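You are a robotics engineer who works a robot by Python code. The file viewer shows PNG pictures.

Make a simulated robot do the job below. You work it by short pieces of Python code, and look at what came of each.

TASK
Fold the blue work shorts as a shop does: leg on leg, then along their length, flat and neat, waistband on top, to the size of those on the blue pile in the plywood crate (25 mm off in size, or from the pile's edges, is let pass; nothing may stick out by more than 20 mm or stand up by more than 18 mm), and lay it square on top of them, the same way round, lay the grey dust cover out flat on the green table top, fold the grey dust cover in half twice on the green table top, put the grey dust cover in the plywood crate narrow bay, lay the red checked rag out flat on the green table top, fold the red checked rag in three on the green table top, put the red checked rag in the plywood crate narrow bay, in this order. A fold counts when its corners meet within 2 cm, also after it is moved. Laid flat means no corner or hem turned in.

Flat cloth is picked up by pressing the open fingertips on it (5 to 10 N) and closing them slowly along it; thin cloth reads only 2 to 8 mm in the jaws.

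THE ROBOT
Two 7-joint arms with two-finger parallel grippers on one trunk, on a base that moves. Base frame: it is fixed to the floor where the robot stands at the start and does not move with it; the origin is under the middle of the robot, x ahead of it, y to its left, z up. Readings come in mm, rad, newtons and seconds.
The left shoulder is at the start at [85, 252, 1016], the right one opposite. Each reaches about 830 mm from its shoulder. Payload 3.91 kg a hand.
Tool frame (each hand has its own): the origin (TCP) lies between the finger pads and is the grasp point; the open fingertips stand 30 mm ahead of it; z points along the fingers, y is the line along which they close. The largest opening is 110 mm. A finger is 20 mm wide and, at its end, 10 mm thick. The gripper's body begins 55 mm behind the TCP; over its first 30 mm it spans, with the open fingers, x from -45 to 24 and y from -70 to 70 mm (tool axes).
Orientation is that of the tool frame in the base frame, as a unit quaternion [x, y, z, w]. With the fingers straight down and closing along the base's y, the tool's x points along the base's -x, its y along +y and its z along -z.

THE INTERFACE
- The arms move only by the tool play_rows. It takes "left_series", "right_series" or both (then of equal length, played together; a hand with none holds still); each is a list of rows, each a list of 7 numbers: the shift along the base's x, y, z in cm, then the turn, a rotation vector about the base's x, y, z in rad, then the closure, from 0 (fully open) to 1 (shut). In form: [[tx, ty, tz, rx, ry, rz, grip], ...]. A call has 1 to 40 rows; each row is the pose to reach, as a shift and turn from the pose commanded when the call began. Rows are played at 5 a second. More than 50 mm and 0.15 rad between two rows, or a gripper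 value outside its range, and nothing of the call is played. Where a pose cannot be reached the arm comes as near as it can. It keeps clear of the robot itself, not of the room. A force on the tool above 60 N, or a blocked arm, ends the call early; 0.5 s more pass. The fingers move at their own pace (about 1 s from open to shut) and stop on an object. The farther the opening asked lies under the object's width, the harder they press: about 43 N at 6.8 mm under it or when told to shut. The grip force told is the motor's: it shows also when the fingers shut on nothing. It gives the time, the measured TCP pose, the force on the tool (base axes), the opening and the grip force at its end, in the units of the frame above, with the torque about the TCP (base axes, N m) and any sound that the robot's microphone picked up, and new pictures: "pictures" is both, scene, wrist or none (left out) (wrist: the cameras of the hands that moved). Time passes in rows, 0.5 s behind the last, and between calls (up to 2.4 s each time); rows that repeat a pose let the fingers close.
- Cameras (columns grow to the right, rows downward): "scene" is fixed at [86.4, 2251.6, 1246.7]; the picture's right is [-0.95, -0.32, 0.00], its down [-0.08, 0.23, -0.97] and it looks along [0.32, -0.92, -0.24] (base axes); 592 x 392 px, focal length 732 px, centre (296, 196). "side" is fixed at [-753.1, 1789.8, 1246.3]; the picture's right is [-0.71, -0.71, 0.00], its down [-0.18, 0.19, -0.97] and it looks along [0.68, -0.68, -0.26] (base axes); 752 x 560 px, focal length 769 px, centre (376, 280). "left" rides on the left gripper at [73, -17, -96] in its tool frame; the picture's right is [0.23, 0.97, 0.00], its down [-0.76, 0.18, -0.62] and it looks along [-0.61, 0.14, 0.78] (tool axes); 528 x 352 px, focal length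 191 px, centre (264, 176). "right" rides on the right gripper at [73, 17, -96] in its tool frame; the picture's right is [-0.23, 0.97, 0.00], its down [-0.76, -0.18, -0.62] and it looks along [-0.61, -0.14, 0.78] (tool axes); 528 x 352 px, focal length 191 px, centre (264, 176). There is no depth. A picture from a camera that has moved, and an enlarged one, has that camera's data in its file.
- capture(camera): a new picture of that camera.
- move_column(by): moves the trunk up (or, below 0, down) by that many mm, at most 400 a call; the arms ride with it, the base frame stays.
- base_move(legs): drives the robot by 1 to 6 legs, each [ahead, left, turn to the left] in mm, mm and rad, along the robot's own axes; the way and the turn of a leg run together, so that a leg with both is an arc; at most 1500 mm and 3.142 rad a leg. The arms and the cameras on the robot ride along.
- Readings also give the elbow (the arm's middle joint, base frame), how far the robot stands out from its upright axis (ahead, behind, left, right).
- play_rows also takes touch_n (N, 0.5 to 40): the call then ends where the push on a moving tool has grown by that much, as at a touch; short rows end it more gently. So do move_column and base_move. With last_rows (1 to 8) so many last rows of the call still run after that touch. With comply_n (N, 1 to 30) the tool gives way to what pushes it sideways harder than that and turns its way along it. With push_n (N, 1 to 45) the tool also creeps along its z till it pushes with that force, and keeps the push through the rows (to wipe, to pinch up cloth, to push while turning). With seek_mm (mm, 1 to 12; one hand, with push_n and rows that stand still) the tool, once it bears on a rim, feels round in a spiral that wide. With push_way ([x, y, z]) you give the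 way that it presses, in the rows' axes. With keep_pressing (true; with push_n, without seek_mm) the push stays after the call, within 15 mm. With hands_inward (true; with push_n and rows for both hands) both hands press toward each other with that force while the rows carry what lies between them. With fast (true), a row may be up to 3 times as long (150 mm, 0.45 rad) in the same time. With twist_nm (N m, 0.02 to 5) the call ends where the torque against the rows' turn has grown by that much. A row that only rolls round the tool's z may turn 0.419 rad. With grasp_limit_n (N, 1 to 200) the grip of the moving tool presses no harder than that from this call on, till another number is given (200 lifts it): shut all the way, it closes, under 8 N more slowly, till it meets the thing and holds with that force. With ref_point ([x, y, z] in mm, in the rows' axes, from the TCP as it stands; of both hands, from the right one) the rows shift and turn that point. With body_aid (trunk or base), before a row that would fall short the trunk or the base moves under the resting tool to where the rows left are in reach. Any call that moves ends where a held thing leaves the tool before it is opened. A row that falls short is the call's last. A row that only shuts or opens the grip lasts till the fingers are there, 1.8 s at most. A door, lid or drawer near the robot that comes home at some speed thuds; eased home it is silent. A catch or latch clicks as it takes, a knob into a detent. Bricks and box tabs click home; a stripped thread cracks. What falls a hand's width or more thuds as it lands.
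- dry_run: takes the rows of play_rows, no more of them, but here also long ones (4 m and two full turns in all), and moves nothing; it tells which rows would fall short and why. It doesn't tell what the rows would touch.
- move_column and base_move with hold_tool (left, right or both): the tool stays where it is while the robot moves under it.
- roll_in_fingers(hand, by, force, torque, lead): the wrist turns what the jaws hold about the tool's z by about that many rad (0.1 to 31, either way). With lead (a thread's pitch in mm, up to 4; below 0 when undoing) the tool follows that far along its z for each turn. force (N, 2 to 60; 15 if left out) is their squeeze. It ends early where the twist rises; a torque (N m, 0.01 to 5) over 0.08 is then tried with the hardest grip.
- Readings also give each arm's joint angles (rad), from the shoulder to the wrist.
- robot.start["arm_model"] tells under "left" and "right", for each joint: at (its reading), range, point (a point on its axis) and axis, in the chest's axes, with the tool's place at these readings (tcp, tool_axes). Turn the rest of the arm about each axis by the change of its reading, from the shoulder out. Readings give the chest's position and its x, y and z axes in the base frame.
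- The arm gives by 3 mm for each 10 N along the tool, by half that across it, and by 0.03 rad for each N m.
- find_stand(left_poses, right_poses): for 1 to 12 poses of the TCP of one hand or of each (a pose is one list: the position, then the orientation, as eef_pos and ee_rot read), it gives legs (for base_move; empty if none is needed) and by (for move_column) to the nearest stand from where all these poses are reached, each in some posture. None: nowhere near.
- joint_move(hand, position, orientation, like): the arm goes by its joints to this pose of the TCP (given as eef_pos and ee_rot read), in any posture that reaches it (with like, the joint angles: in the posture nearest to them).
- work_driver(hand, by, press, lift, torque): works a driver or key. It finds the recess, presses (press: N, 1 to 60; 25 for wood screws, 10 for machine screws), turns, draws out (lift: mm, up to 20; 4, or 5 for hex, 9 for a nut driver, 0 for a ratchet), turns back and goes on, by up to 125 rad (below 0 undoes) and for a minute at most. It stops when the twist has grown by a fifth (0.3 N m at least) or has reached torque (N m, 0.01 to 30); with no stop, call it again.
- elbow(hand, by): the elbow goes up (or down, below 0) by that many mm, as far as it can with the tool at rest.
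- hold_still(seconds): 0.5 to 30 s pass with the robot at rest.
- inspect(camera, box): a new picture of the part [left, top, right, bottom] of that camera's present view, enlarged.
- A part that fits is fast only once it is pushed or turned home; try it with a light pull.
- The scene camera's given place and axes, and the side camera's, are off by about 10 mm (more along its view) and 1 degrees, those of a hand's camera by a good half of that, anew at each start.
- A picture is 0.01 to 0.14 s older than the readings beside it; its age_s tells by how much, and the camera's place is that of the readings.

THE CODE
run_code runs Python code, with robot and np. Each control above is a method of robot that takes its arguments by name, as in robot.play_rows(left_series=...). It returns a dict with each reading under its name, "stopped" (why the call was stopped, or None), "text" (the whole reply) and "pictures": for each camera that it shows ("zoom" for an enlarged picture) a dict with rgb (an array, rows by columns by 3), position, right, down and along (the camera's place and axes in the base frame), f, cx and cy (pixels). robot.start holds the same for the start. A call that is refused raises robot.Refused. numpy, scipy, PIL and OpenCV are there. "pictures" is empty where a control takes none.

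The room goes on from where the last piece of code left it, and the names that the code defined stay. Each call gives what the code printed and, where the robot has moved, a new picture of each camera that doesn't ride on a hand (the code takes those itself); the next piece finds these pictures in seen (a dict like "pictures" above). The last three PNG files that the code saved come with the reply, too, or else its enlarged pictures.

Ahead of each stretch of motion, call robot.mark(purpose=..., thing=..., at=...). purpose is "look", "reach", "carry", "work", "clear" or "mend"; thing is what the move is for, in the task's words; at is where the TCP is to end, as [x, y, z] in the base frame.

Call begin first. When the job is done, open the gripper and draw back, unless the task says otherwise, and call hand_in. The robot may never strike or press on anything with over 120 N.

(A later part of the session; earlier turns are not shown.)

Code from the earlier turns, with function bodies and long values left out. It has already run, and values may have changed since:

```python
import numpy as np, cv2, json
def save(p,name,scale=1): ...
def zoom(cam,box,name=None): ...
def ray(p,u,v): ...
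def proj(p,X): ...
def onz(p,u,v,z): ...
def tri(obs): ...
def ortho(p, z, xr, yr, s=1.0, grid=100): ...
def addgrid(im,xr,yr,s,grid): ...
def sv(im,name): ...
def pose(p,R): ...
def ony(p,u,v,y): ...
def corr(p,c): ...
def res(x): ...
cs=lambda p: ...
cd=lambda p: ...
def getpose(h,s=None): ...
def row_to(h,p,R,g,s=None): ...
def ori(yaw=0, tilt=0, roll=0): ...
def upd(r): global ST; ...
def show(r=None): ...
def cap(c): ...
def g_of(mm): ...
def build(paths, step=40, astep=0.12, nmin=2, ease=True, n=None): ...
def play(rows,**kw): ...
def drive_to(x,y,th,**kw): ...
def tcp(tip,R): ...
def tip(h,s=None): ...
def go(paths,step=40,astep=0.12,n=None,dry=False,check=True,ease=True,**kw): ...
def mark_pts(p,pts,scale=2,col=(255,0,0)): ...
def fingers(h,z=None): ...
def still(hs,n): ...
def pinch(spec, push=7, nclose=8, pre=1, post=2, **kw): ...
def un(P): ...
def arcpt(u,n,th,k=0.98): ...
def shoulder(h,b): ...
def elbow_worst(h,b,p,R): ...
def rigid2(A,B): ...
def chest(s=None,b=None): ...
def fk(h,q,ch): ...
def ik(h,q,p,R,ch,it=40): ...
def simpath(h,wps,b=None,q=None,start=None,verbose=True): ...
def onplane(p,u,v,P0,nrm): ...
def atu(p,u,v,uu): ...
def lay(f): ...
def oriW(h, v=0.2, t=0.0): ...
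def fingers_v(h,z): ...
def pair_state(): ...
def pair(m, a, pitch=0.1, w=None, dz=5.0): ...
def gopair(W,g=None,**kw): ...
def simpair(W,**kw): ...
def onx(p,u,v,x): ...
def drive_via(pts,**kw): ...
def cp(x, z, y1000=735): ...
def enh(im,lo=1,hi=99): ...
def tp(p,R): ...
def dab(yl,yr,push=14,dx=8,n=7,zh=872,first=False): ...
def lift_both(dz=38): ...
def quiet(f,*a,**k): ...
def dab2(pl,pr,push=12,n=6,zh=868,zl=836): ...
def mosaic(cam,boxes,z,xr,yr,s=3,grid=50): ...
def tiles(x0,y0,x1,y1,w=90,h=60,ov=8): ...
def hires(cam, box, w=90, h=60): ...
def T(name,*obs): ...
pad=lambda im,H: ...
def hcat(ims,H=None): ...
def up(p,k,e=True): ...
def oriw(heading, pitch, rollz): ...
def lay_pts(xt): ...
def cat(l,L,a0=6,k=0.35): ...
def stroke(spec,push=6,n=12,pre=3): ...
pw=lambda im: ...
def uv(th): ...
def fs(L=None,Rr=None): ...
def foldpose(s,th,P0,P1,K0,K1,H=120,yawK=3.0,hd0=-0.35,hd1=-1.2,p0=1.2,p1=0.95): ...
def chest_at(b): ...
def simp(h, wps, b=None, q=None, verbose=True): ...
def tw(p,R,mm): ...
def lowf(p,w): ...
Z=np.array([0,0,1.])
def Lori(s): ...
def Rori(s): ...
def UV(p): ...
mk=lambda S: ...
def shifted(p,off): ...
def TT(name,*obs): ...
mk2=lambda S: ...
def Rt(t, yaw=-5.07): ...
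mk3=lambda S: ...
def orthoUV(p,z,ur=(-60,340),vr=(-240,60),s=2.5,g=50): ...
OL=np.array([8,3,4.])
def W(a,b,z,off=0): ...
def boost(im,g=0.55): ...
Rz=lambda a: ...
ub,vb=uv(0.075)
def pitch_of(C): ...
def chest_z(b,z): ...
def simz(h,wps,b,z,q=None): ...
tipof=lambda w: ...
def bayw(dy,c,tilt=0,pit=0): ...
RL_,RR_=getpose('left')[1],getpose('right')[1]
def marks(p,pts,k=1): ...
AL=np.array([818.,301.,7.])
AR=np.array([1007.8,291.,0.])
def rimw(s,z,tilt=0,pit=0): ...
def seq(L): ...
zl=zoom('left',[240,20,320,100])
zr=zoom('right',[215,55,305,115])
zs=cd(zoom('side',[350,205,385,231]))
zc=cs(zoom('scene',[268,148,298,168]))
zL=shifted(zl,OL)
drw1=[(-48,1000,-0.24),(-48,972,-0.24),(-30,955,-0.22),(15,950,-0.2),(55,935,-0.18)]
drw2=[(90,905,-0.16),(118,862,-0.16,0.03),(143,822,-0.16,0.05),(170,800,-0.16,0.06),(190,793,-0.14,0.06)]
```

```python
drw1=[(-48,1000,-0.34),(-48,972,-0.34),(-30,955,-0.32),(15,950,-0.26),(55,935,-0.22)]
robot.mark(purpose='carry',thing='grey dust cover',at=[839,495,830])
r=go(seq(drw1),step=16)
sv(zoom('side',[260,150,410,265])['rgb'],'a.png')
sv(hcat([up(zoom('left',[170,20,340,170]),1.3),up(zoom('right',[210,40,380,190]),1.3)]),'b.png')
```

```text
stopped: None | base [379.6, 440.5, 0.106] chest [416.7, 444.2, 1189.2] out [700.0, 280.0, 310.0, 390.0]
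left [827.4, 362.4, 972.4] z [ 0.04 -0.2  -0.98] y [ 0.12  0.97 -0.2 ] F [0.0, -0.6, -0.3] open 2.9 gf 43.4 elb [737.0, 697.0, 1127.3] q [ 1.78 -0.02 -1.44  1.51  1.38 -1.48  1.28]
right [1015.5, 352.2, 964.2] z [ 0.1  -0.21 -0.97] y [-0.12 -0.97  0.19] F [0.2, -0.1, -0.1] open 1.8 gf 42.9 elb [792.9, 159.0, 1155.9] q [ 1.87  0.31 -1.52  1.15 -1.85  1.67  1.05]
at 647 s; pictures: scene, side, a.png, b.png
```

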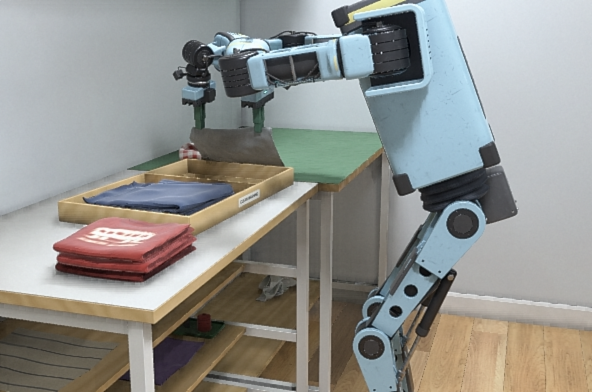

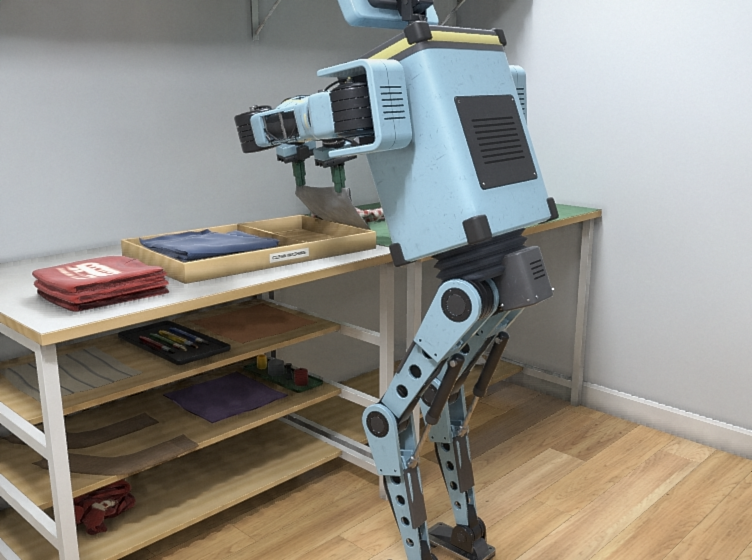

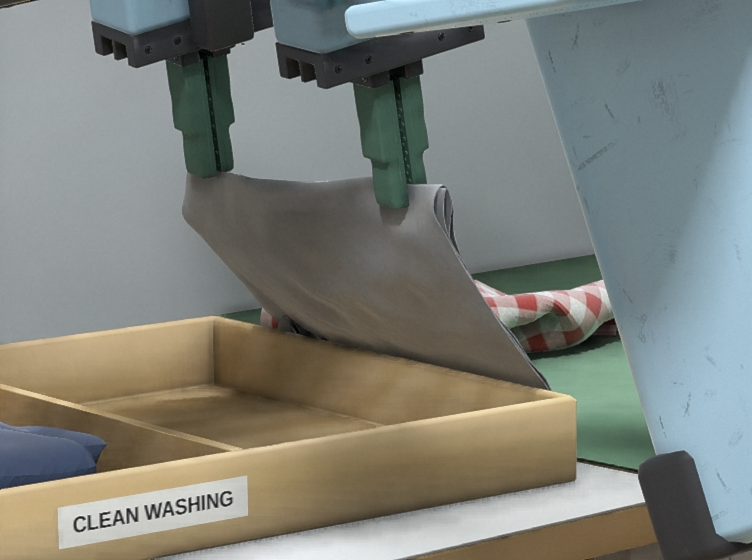

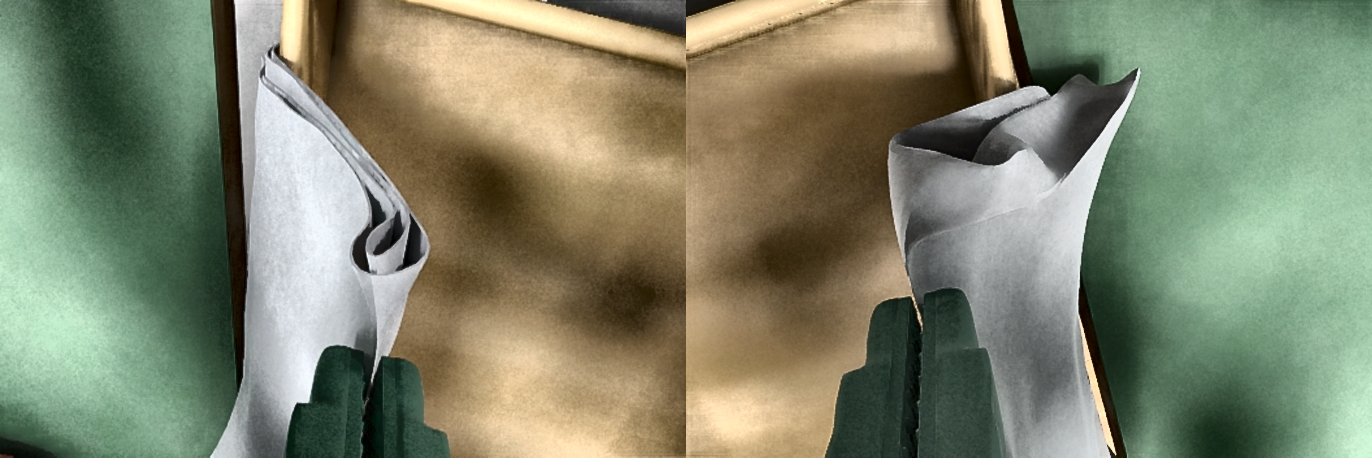

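```python
drw2=[(88,903,-0.2),(114,862,-0.2,0.03),(140,824,-0.2,0.05),(168,802,-0.18,0.06),(188,794,-0.15,0.06)]
r=go(seq(drw2),step=17)
pl=cap('left'); pr=cap('right')
sv(up(pl,2),'a.png'); sv(up(pr,2),'b.png')
sv(zoom('side',[240,190,390,300])['rgb'],'c.png'); print(tip('left'),tip('right'))
```

```text
stopped: None | base [379.5, 440.4, 0.106] chest [416.3, 443.9, 1188.4] out [720.0, 280.0, 380.0, 320.0]
left [837.5, 492.1, 831.0] z [ 0.06 -0.14 -0.99] y [ 0.12  0.98 -0.13] F [0.4, -0.9, 1.6] open 2.9 gf 43.2 elb [705.0, 798.1, 1066.1] q [ 1.6   0.3  -1.61  1.63  1.21 -1.3   1.13]
right [1024.2, 482.0, 825.7] z [ 0.16 -0.13 -0.98] y [-0.12 -0.99  0.11] F [-0.9, -0.9, 4.3] open 1.8 gf 43.0 elb [754.9, 329.0, 1088.9] q [ 1.66 -0.22 -1.57  0.39 -1.95  1.31  0.9 ]
[839.294 488.034 801.331] [1028.996  478.024  796.354]
at 650 s; pictures: scene, side, a.png, b.png, c.png
```

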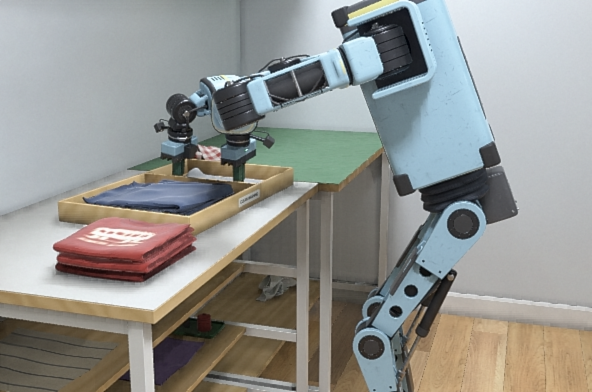

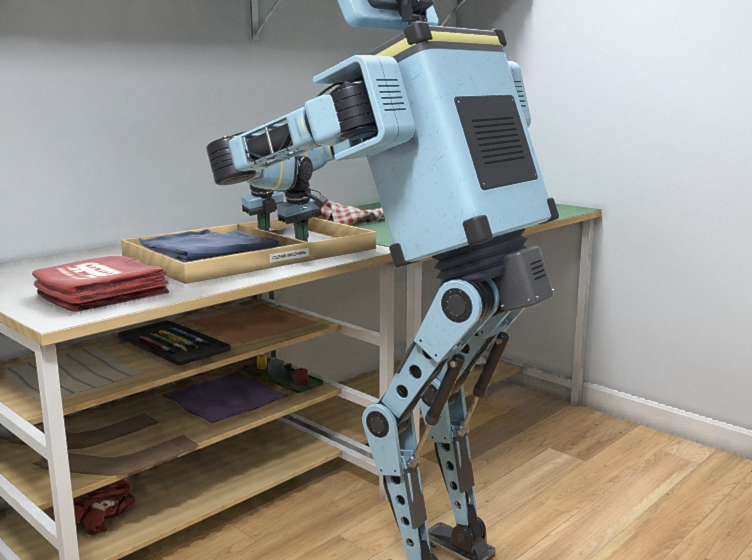

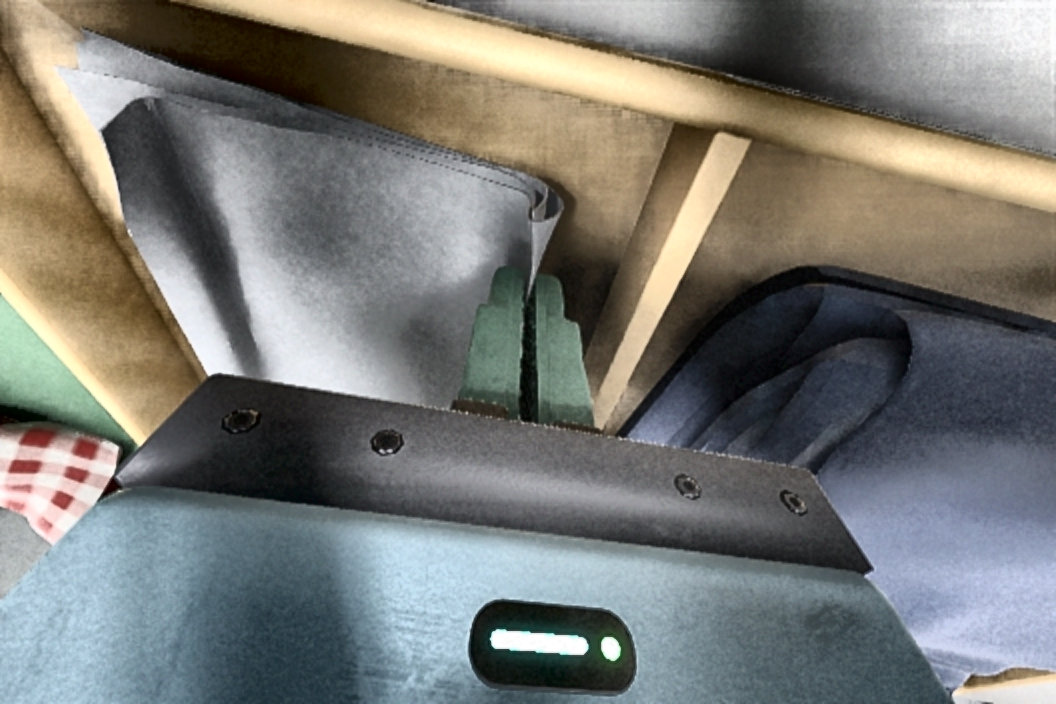

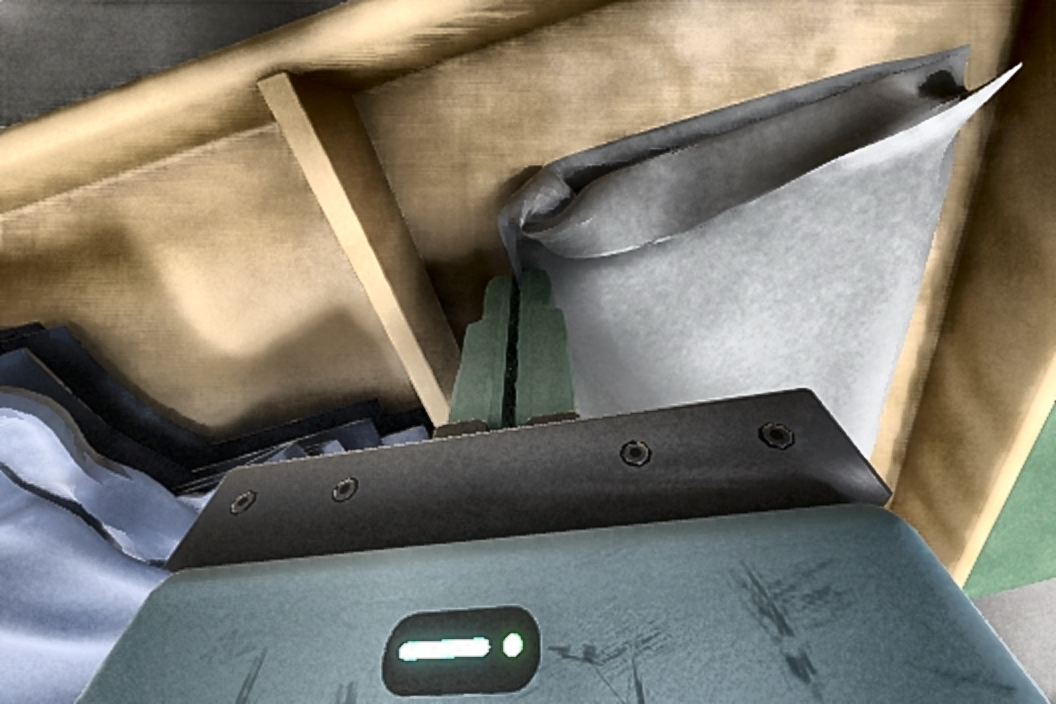

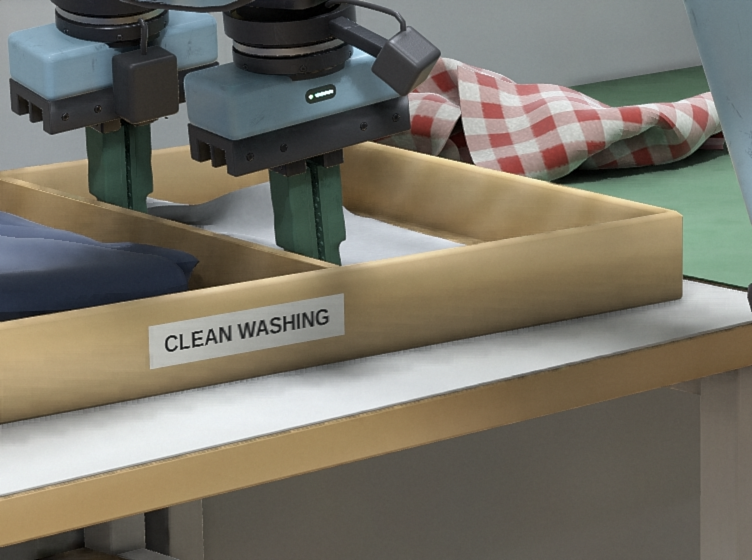

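```python
a=zoom('left',[10,0,130,80]); b=zoom('right',[420,5,528,77]); c=zoom('right',[235,60,355,140])
sv(up(a,2),'a.png'); sv(hcat([up(b,1.4),up(c,1.4)]),'b.png')
sv(hcat([ortho(pl,790,(740,1120),(270,540),2,grid=50),ortho(pr,785,(740,1120),(270,540),2,grid=50)]),'c.png')
```

```text
at 650 s; pictures: a.png, b.png, c.png
```

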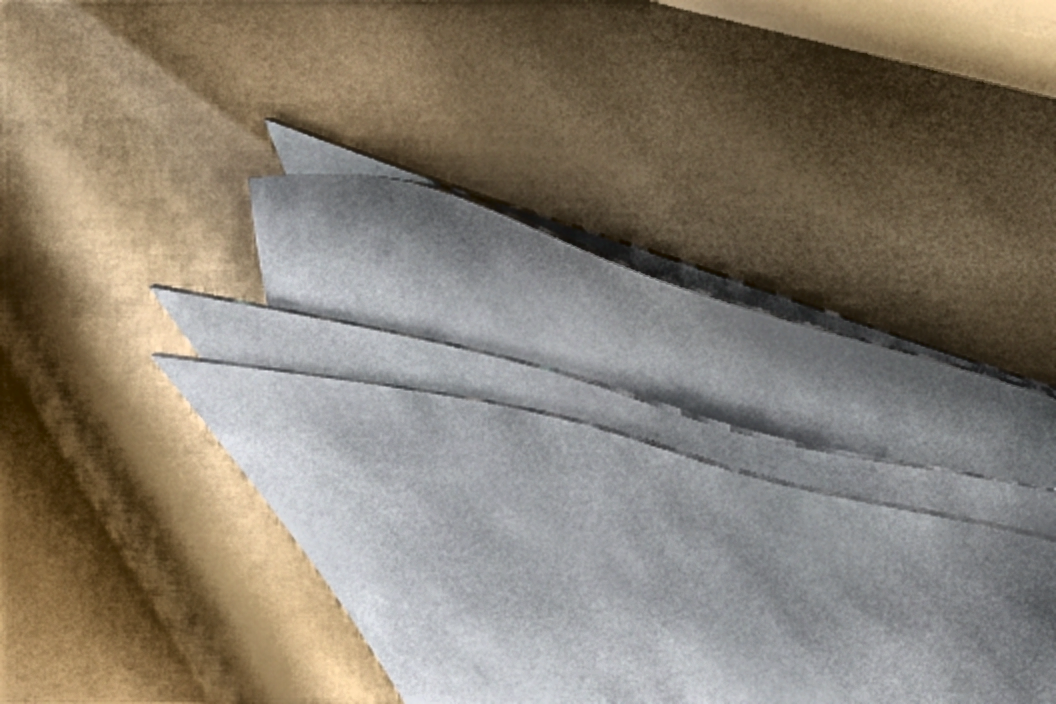

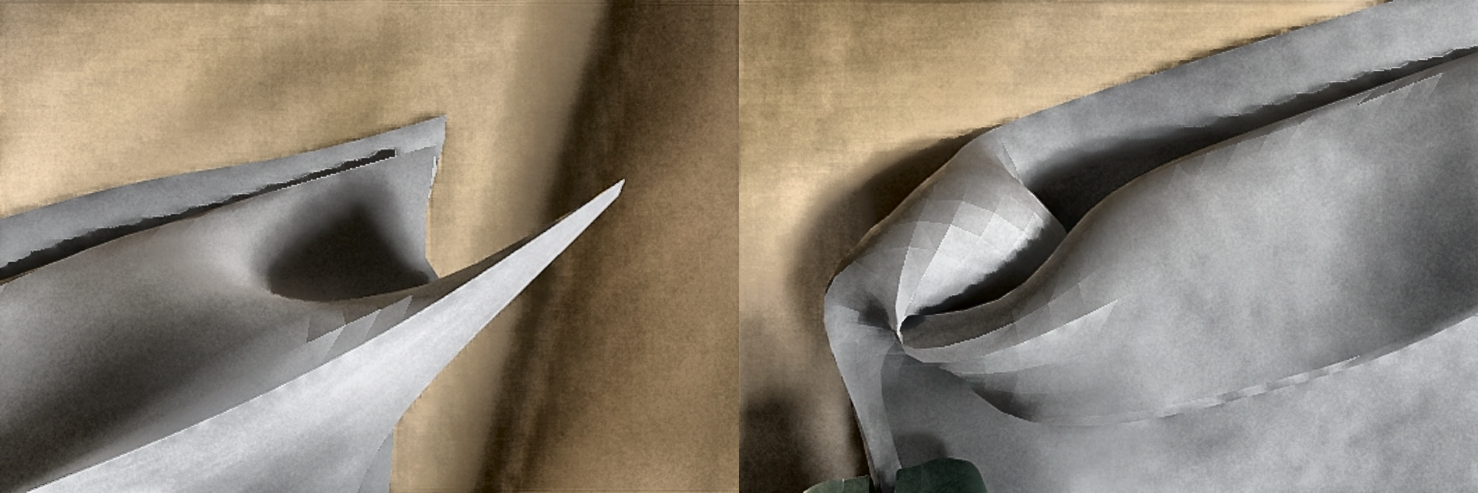

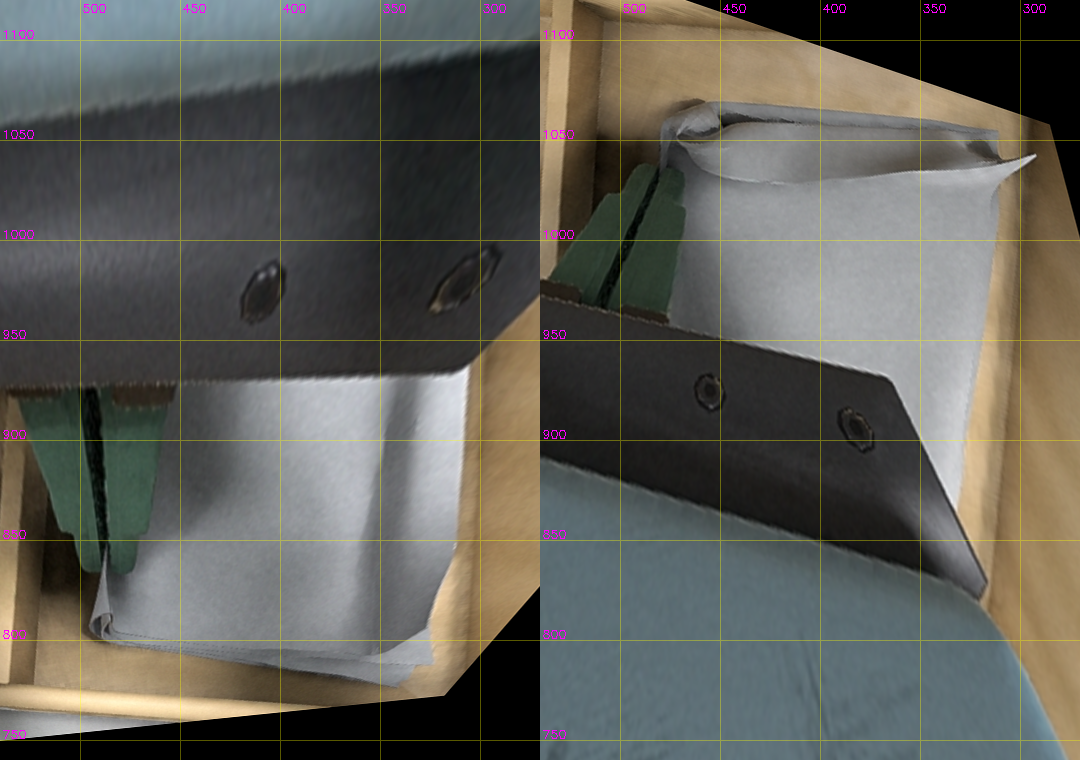

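```python
C=[onz(a,u_/2,v_/2,z) for (u_,v_),z in [((267,119),788),((250,179),790),((151,285),790),((153,354),791)]]
print(np.round(C,1)); print([[round(float(np.linalg.norm(p-q)),1) for q in C] for p in C])
print(a['position'])
print([onz(b,u_/1.4,v_/1.4,z).round(0) for u_,v_,z in [(445,117,782),(437,152,784),(624,180,795),(624,180,805)]])
pl=cap('left'); sv(up(pl,2),'a.png')
```

```text
[[776.5 338.8 788. ]
 [779.9 337.2 790. ]
 [787.5 323.9 790. ]
 [791.9 321.8 791. ]]
[[0.0, 4.2, 18.6, 23.1], [4.2, 0.0, 15.3, 19.5], [18.6, 15.3, 0.0, 4.9], [23.1, 19.5, 4.9, 0.0]]
[758.1 496.9 922.3]
[array([1055.,  308.,  782.]), array([1052.,  310.,  784.]), array([1046.,  304.,  795.]), array([1048.,  316.,  805.])]
at 650 s; pictures: a.png
```

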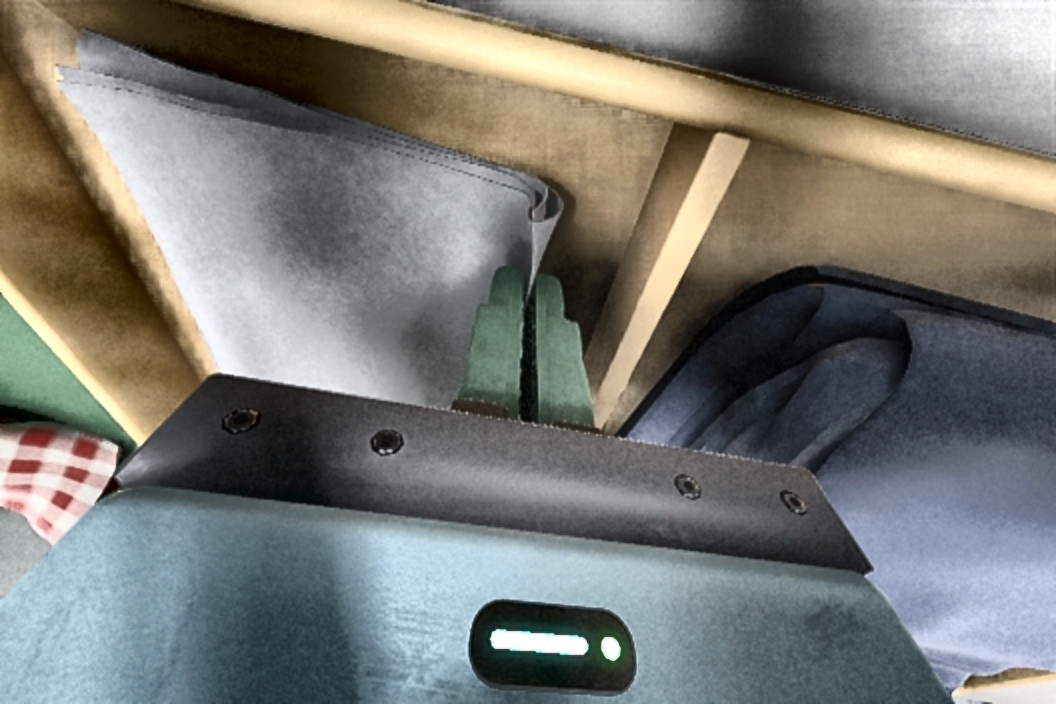

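```python
tl,tr=tip('left').copy(),tip('right').copy()
RLt,RRt=getpose('left')[1],getpose('right')[1]
robot.mark(purpose='clear',thing='grey dust cover',at=[835,440,900])
rows=build({'left':[tw(tl+1*vb+2*Z,RLt,12)],'right':[tw(tr+1*vb+2*Z,RRt,12)]},n=3)
play(rows)
r=go({'left':[tw(tl+5*vb+32*Z,RLt,12),tw(np.array([835,440,865.]),RL_,12)],'right':[tw(tr+4*vb+36*Z,RRt,12),tw(np.array([1015,390,875.]),RR_,12)]},step=22)
pl=cap('left'); pr=cap('right')
sv(up(pl,2),'a.png'); sv(up(pr,2),'b.png')
sv(zoom('side',[240,190,390,300])['rgb'],'c.png')
```

```text
stopped: None | base [379.5, 440.4, 0.106] chest [416.9, 444.2, 1188.1] out [700.0, 280.0, 320.0, 400.0]
left [833.2, 439.7, 894.9] z [ 0.06  0.01 -1.  ] y [0.12 0.99 0.02] F [-0.3, -0.3, 0.0] open 12.2 gf 0.1 elb [732.1, 732.0, 1106.8] q [ 1.74  0.09 -1.6   1.56  1.29 -1.52  1.25]
right [1011.5, 389.5, 904.9] z [ 0.11  0.02 -0.99] y [-0.12 -0.99 -0.03] F [0.2, -0.3, 0.2] open 12.2 gf 0.1 elb [788.0, 155.1, 1115.1] q [ 1.74  0.32 -1.47  1.16 -1.85  1.44  1.08]
at 659 s; pictures: scene, side, a.png, b.png, c.png
```

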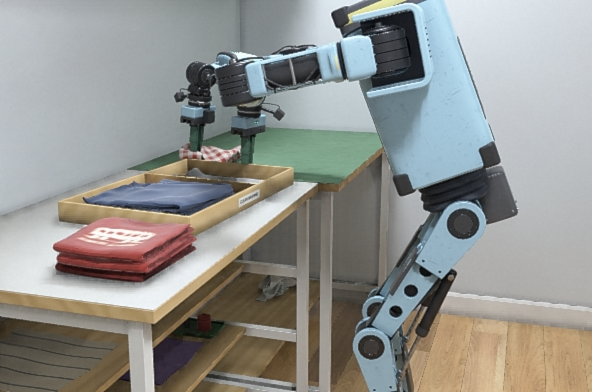

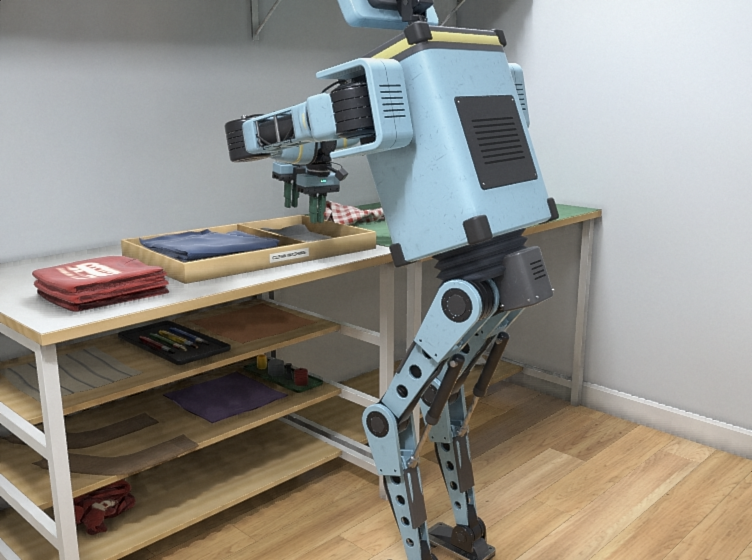

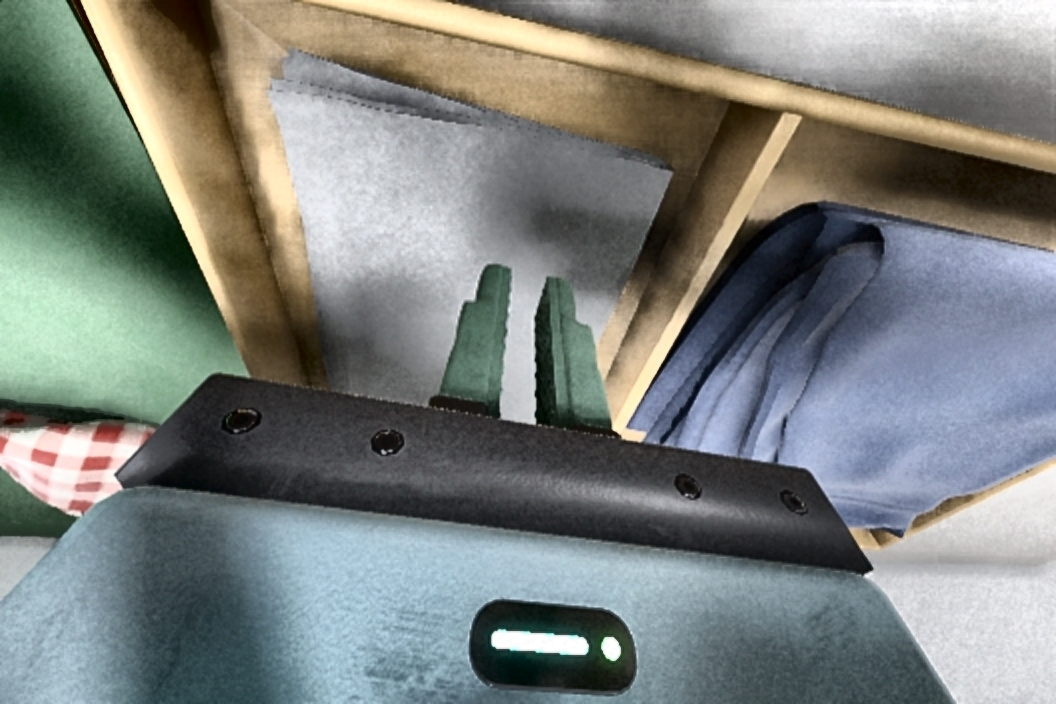

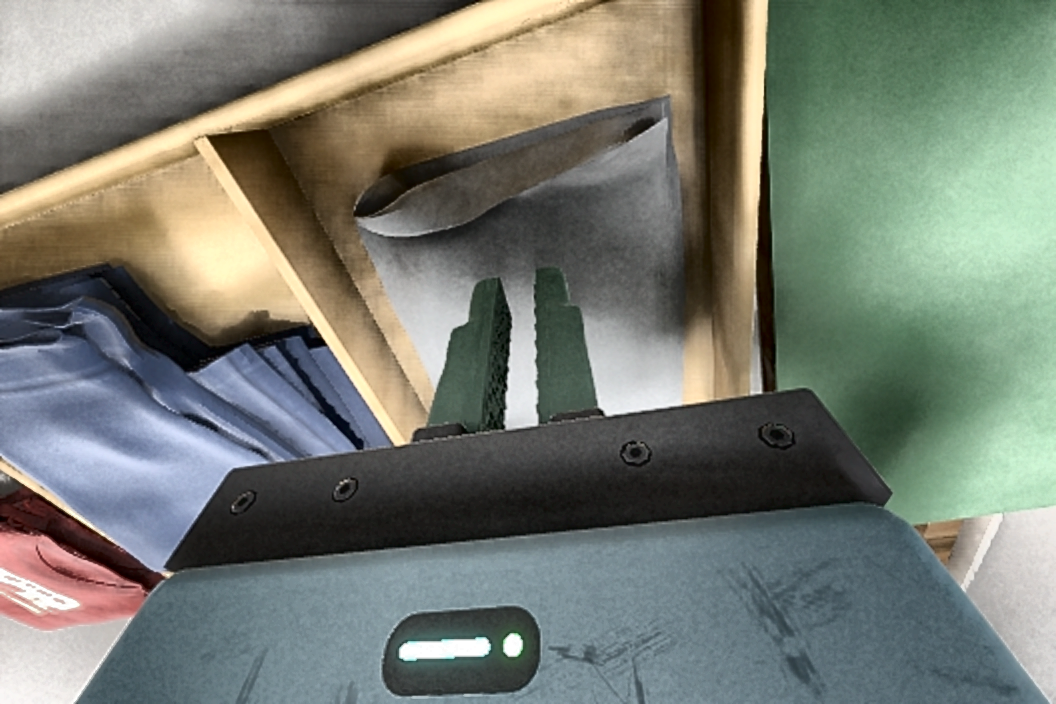

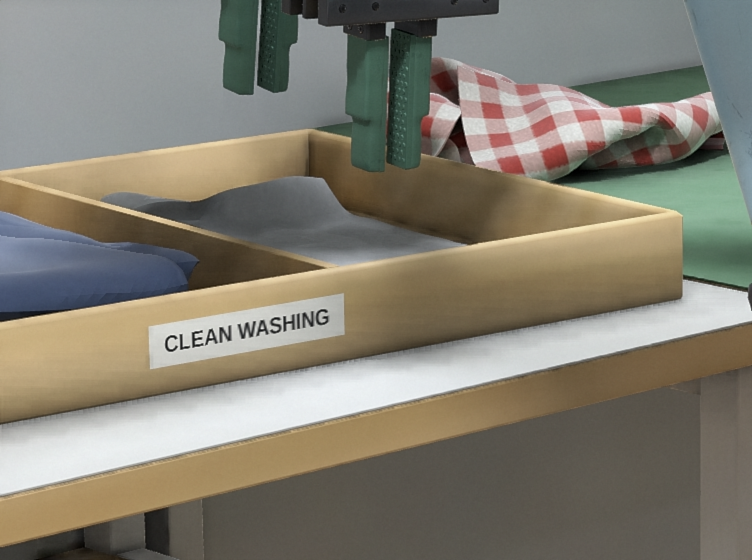

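```python
a2=zoom('left',[120,12,190,59]); b2=zoom('right',[290,35,360,82])
sv(up(a2,2),'a.png'); sv(up(b2,2),'b.png')
sv(hcat([ortho(pl,790,(740,1120),(270,540),2,grid=50),ortho(pr,785,(740,1120),(270,540),2,grid=50)]),'c.png')
```

```text
at 659 s; pictures: a.png, b.png, c.png
```

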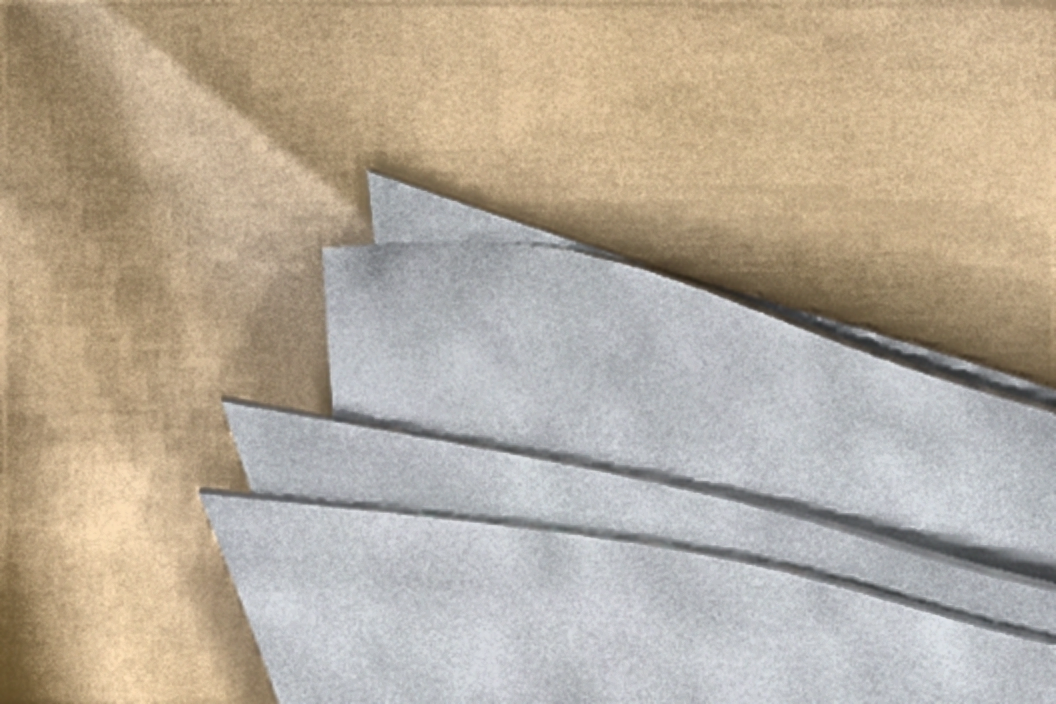

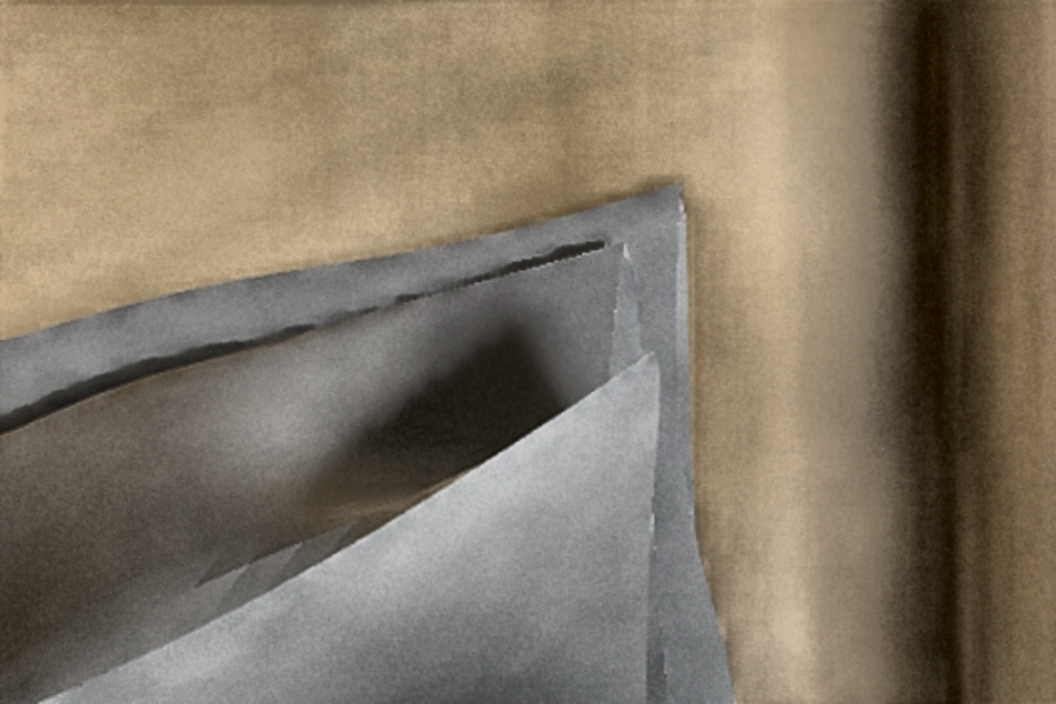

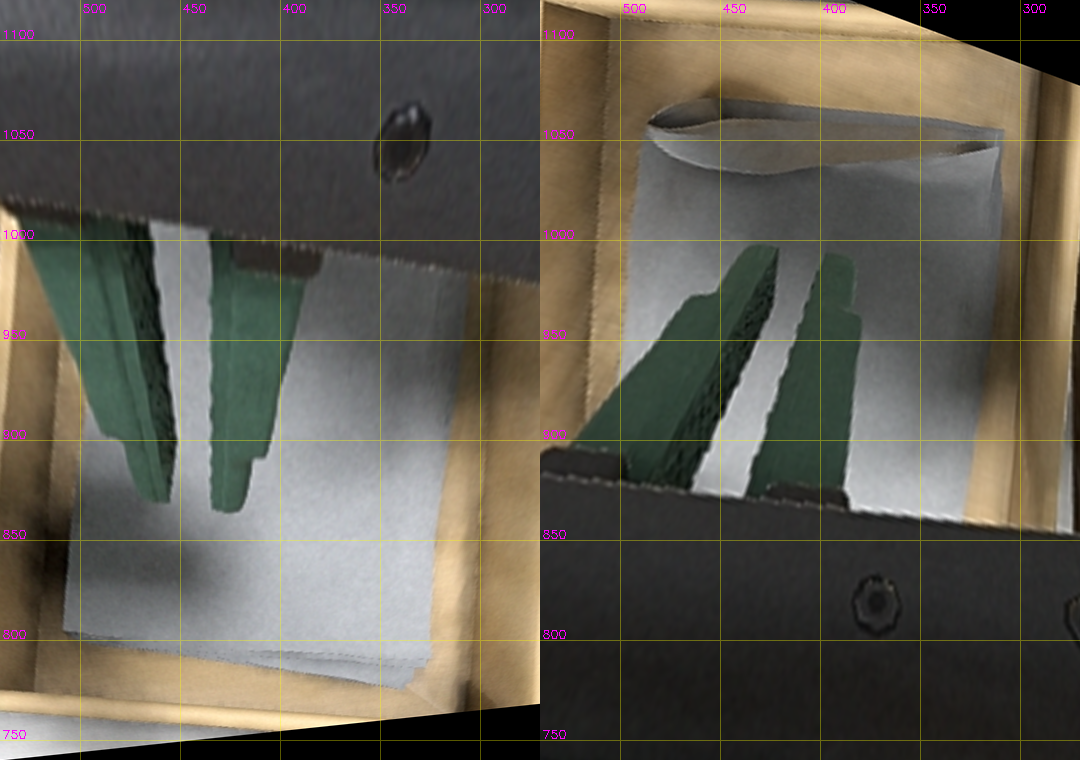

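```python
C=[]
for p1,p2 in [((267,119),(368,169)),((250,179),(323,248)),((151,285),(222,398)),((153,354),(200,489))]:
    X,e=tri([(a,p1[0]/2,p1[1]/2),(a2,p2[0]/2,p2[1]/2)]); C.append(X); print(X,e, onz(a2,p2[0]/2,p2[1]/2,789).round(1))
print([[round(float(np.linalg.norm(p-q)),1) for q in C] for p in C])
T('far low',(b,1.4,445,117),(b2,2,681,184)); T('far top',(b,1.4,624,180),(b2,2,653,352))
```

```text
[776.1 336.1 785.7] [0.7, 0.7] [775.1 337.7 789. ]
[779.8 332.9 786.4] [0.7, 0.7] [778.8 334.2 789. ]
[786.1 329.  793.9] [0.6, 0.6] [786.3 326.4 789. ]
[790.4 326.8 794.7] [0.6, 0.6] [790.9 323.7 789. ]
[[0.0, 4.9, 14.8, 19.3], [4.9, 0.0, 10.5, 14.8], [14.8, 10.5, 0.0, 4.9], [19.3, 14.8, 4.9, 0.0]]
far low (array([1054.9,  307. ,  781.3]), [0.4, 0.4])
far top (array([1048.4,  315.6,  804.8]), [0.6, 0.6])
at 659 s; pictures: none, as the robot has not moved
```

```python
print([onz(pr,u_/2,v_/2,z).round(0) for u_,v_,z in [(668,98,782),(600,112,782),(560,124,782),(655,110,784),(600,122,784),(560,134,784),(666,118,805),(600,148,805),(560,167,805)]])
robot.mark(purpose='mend',thing='grey dust cover',at=[798,349,822])
r=go({'left':[tp(np.array([815,360,835.]),RL_),tp(np.array([811,346,812.]),RL_),tp(np.array([811,346,798.]),RL_)],'right':[tp(np.array([1058,352,840.]),RR_),tp(np.array([1065,346,815.]),RR_),tp(np.array([1063,346,792.]),RR_)]},step=22)
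print(tip('left'),tip('right'))
sv(up(zoom('right',[190,70,340,170]),2),'a.png'); sv(up(zoom('left',[170,70,320,170]),2),'b.png')
```

```text
[array([1054.,  308.,  782.]), array([1060.,  341.,  782.]), array([1062.,  361.,  782.]), array([1052.,  316.,  784.]), array([1056.,  342.,  784.]), array([1058.,  362.,  784.]), array([1049.,  316.,  805.]), array([1047.,  346.,  805.]), array([1046.,  366.,  805.])]
stopped: None | base [379.6, 440.5, 0.106] chest [416.8, 444.3, 1188.3] out [740.0, 280.0, 320.0, 370.0]
left [809.1, 345.7, 828.4] z [ 0.07  0.02 -1.  ] y [0.12 0.99 0.02] F [-0.1, -0.6, 0.3] open 0.0 gf 31.7 elb [717.9, 635.9, 1070.0] q [ 1.62 -0.19 -1.69  1.28  1.19 -1.44  1.29]
right [1059.5, 345.0, 822.1] z [ 0.12  0.02 -0.99] y [-0.11 -0.99 -0.03] F [0.3, -0.1, 0.1] open 0.0 gf 33.3 elb [781.1, 184.9, 1081.1] q [ 1.64  0.22 -1.48  0.75 -1.86  1.26  0.77]
[811.113 346.176 798.471] [1063.011  345.582  792.312]
at 661 s; pictures: scene, side, a.png, b.png
```

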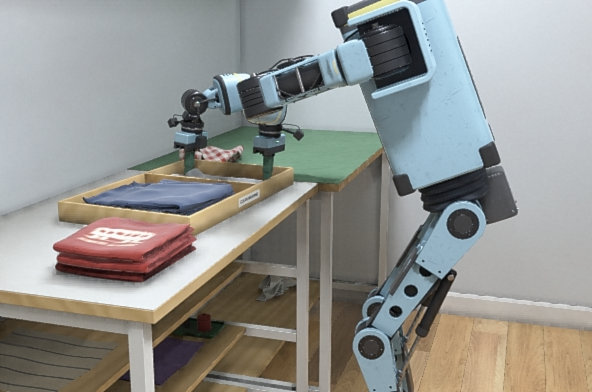

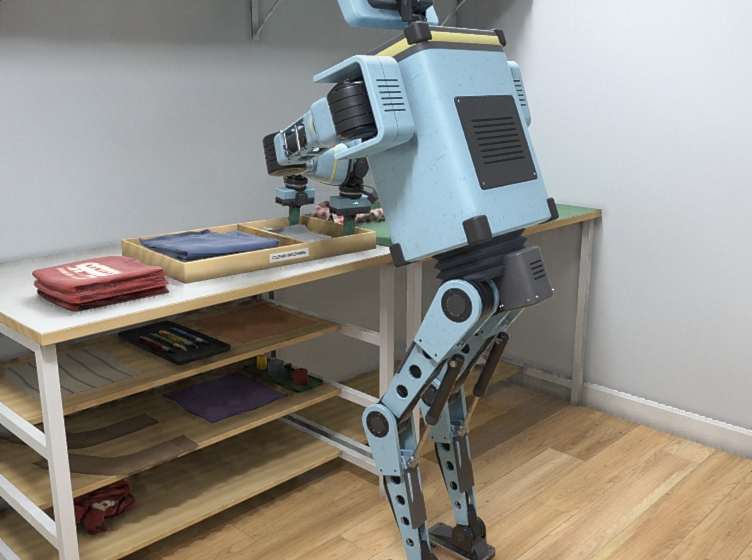

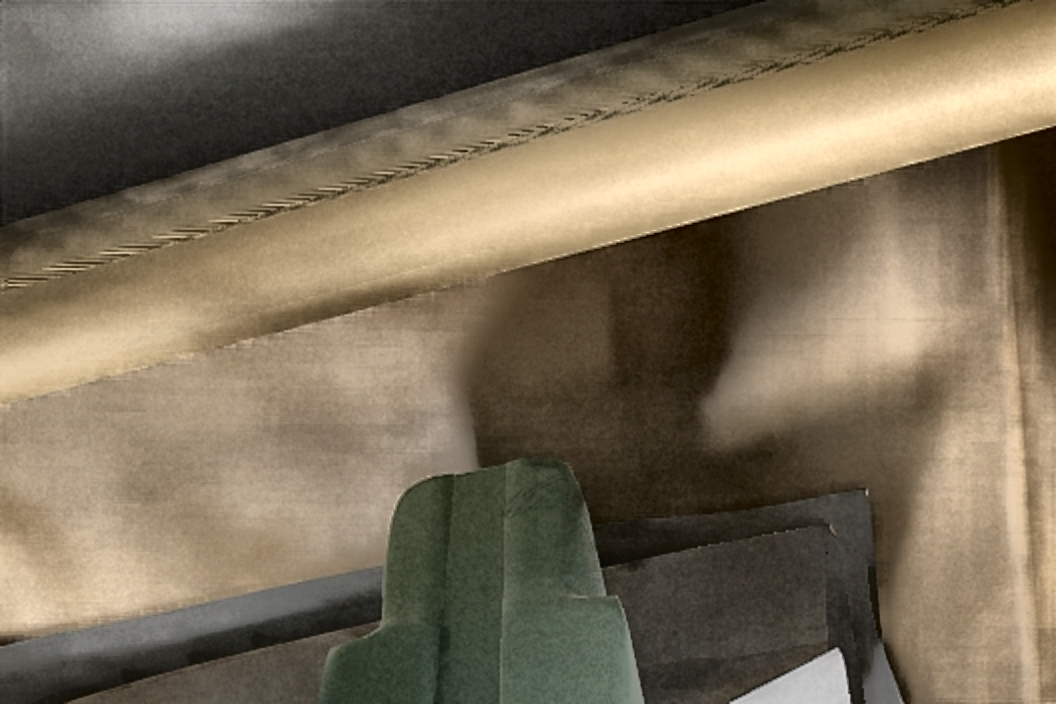

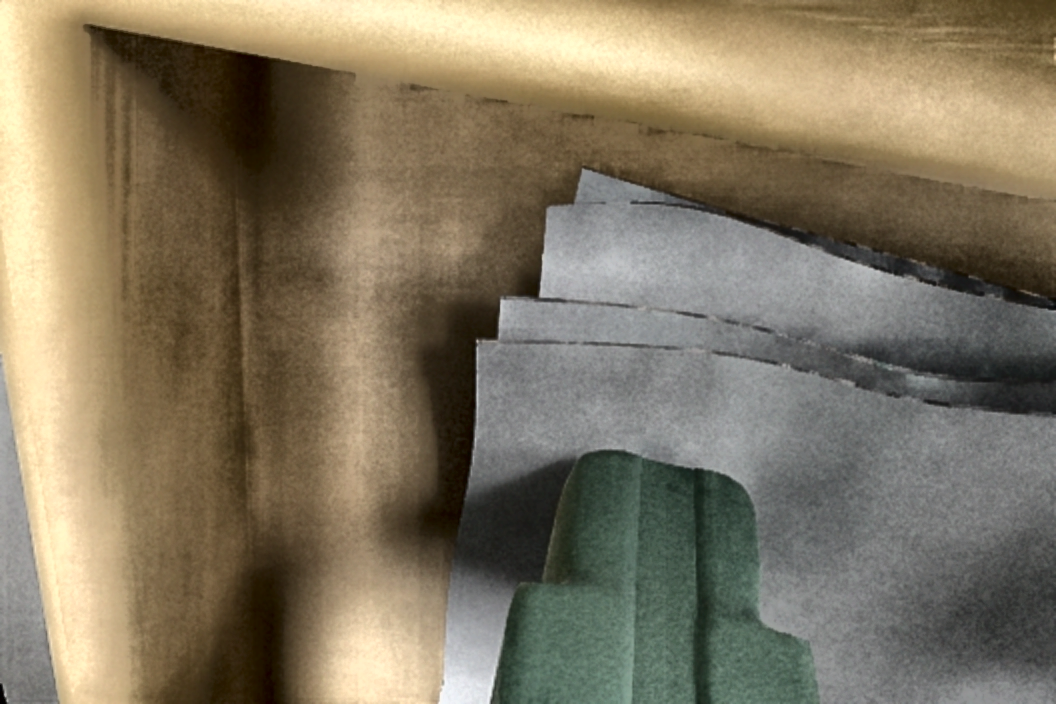

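```python
r=stroke({'left':[-12.5,4,0],'right':[0,0,0]},push=5,n=6,pre=5)
tl,tr=tip('left').copy(),tip('right').copy(); print(tl,tr)
robot.mark(purpose='clear',thing='grey dust cover',at=[825,350,885])
r=go({'left':[tp(tl+20*Z,RL_),tp(np.array([825,350,855.]),RL_)],'right':[tp(tr+[1,0,25],RR_),tp(np.array([1040,345,860.]),RR_)]},step=22)
pl=cap('left'); pr=cap('right')
a3=zoom('left',[220,35,310,95]); b3=zoom('right',[180,55,340,161])
sv(up(a3,2),'a.png'); sv(up(b3,2),'b.png')
sv(zoom('side',[265,200,365,275])['rgb'],'c.png')
```

```text
stopped: None | base [379.5, 440.5, 0.106] chest [416.4, 444.1, 1188.3] out [740.0, 280.0, 320.0, 360.0]
left [796.9, 348.5, 823.0] z [ 0.07  0.01 -1.  ] y [0.12 0.99 0.02] F [1.8, -1.0, 5.3] open 0.0 gf 31.5 elb [716.9, 642.1, 1065.0] q [ 1.6  -0.18 -1.7   1.33  1.17 -1.44  1.33]
right [1059.6, 345.4, 817.0] z [ 0.11  0.02 -0.99] y [-0.11 -0.99 -0.03] F [-0.8, -0.6, 4.3] open 0.0 gf 33.6 elb [780.0, 189.0, 1079.1] q [ 1.64  0.21 -1.48  0.73 -1.86  1.25  0.76]
[799.029 348.911 793.078] [1063.045  345.863  787.202]
stopped: None | base [379.5, 440.5, 0.106] chest [416.8, 444.0, 1188.3] out [720.0, 280.0, 320.0, 420.0]
left [822.2, 350.2, 883.1] z [ 0.06  0.01 -1.  ] y [0.13 0.99 0.02] F [-0.1, -0.1, 0.3] open 0.0 gf 31.8 elb [726.8, 643.9, 1094.2] q [ 1.69 -0.17 -1.6   1.32  1.25 -1.52  1.27]
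right [1036.1, 344.9, 888.7] z [ 0.12  0.01 -0.99] y [-0.12 -0.99 -0.03] F [0.6, 0.0, 0.2] open 0.0 gf 33.3 elb [784.0, 139.0, 1109.0] q [ 1.72  0.37 -1.47  1.08 -1.85  1.4   0.95]
at 665 s; pictures: scene, side, a.png, b.png, c.png
```

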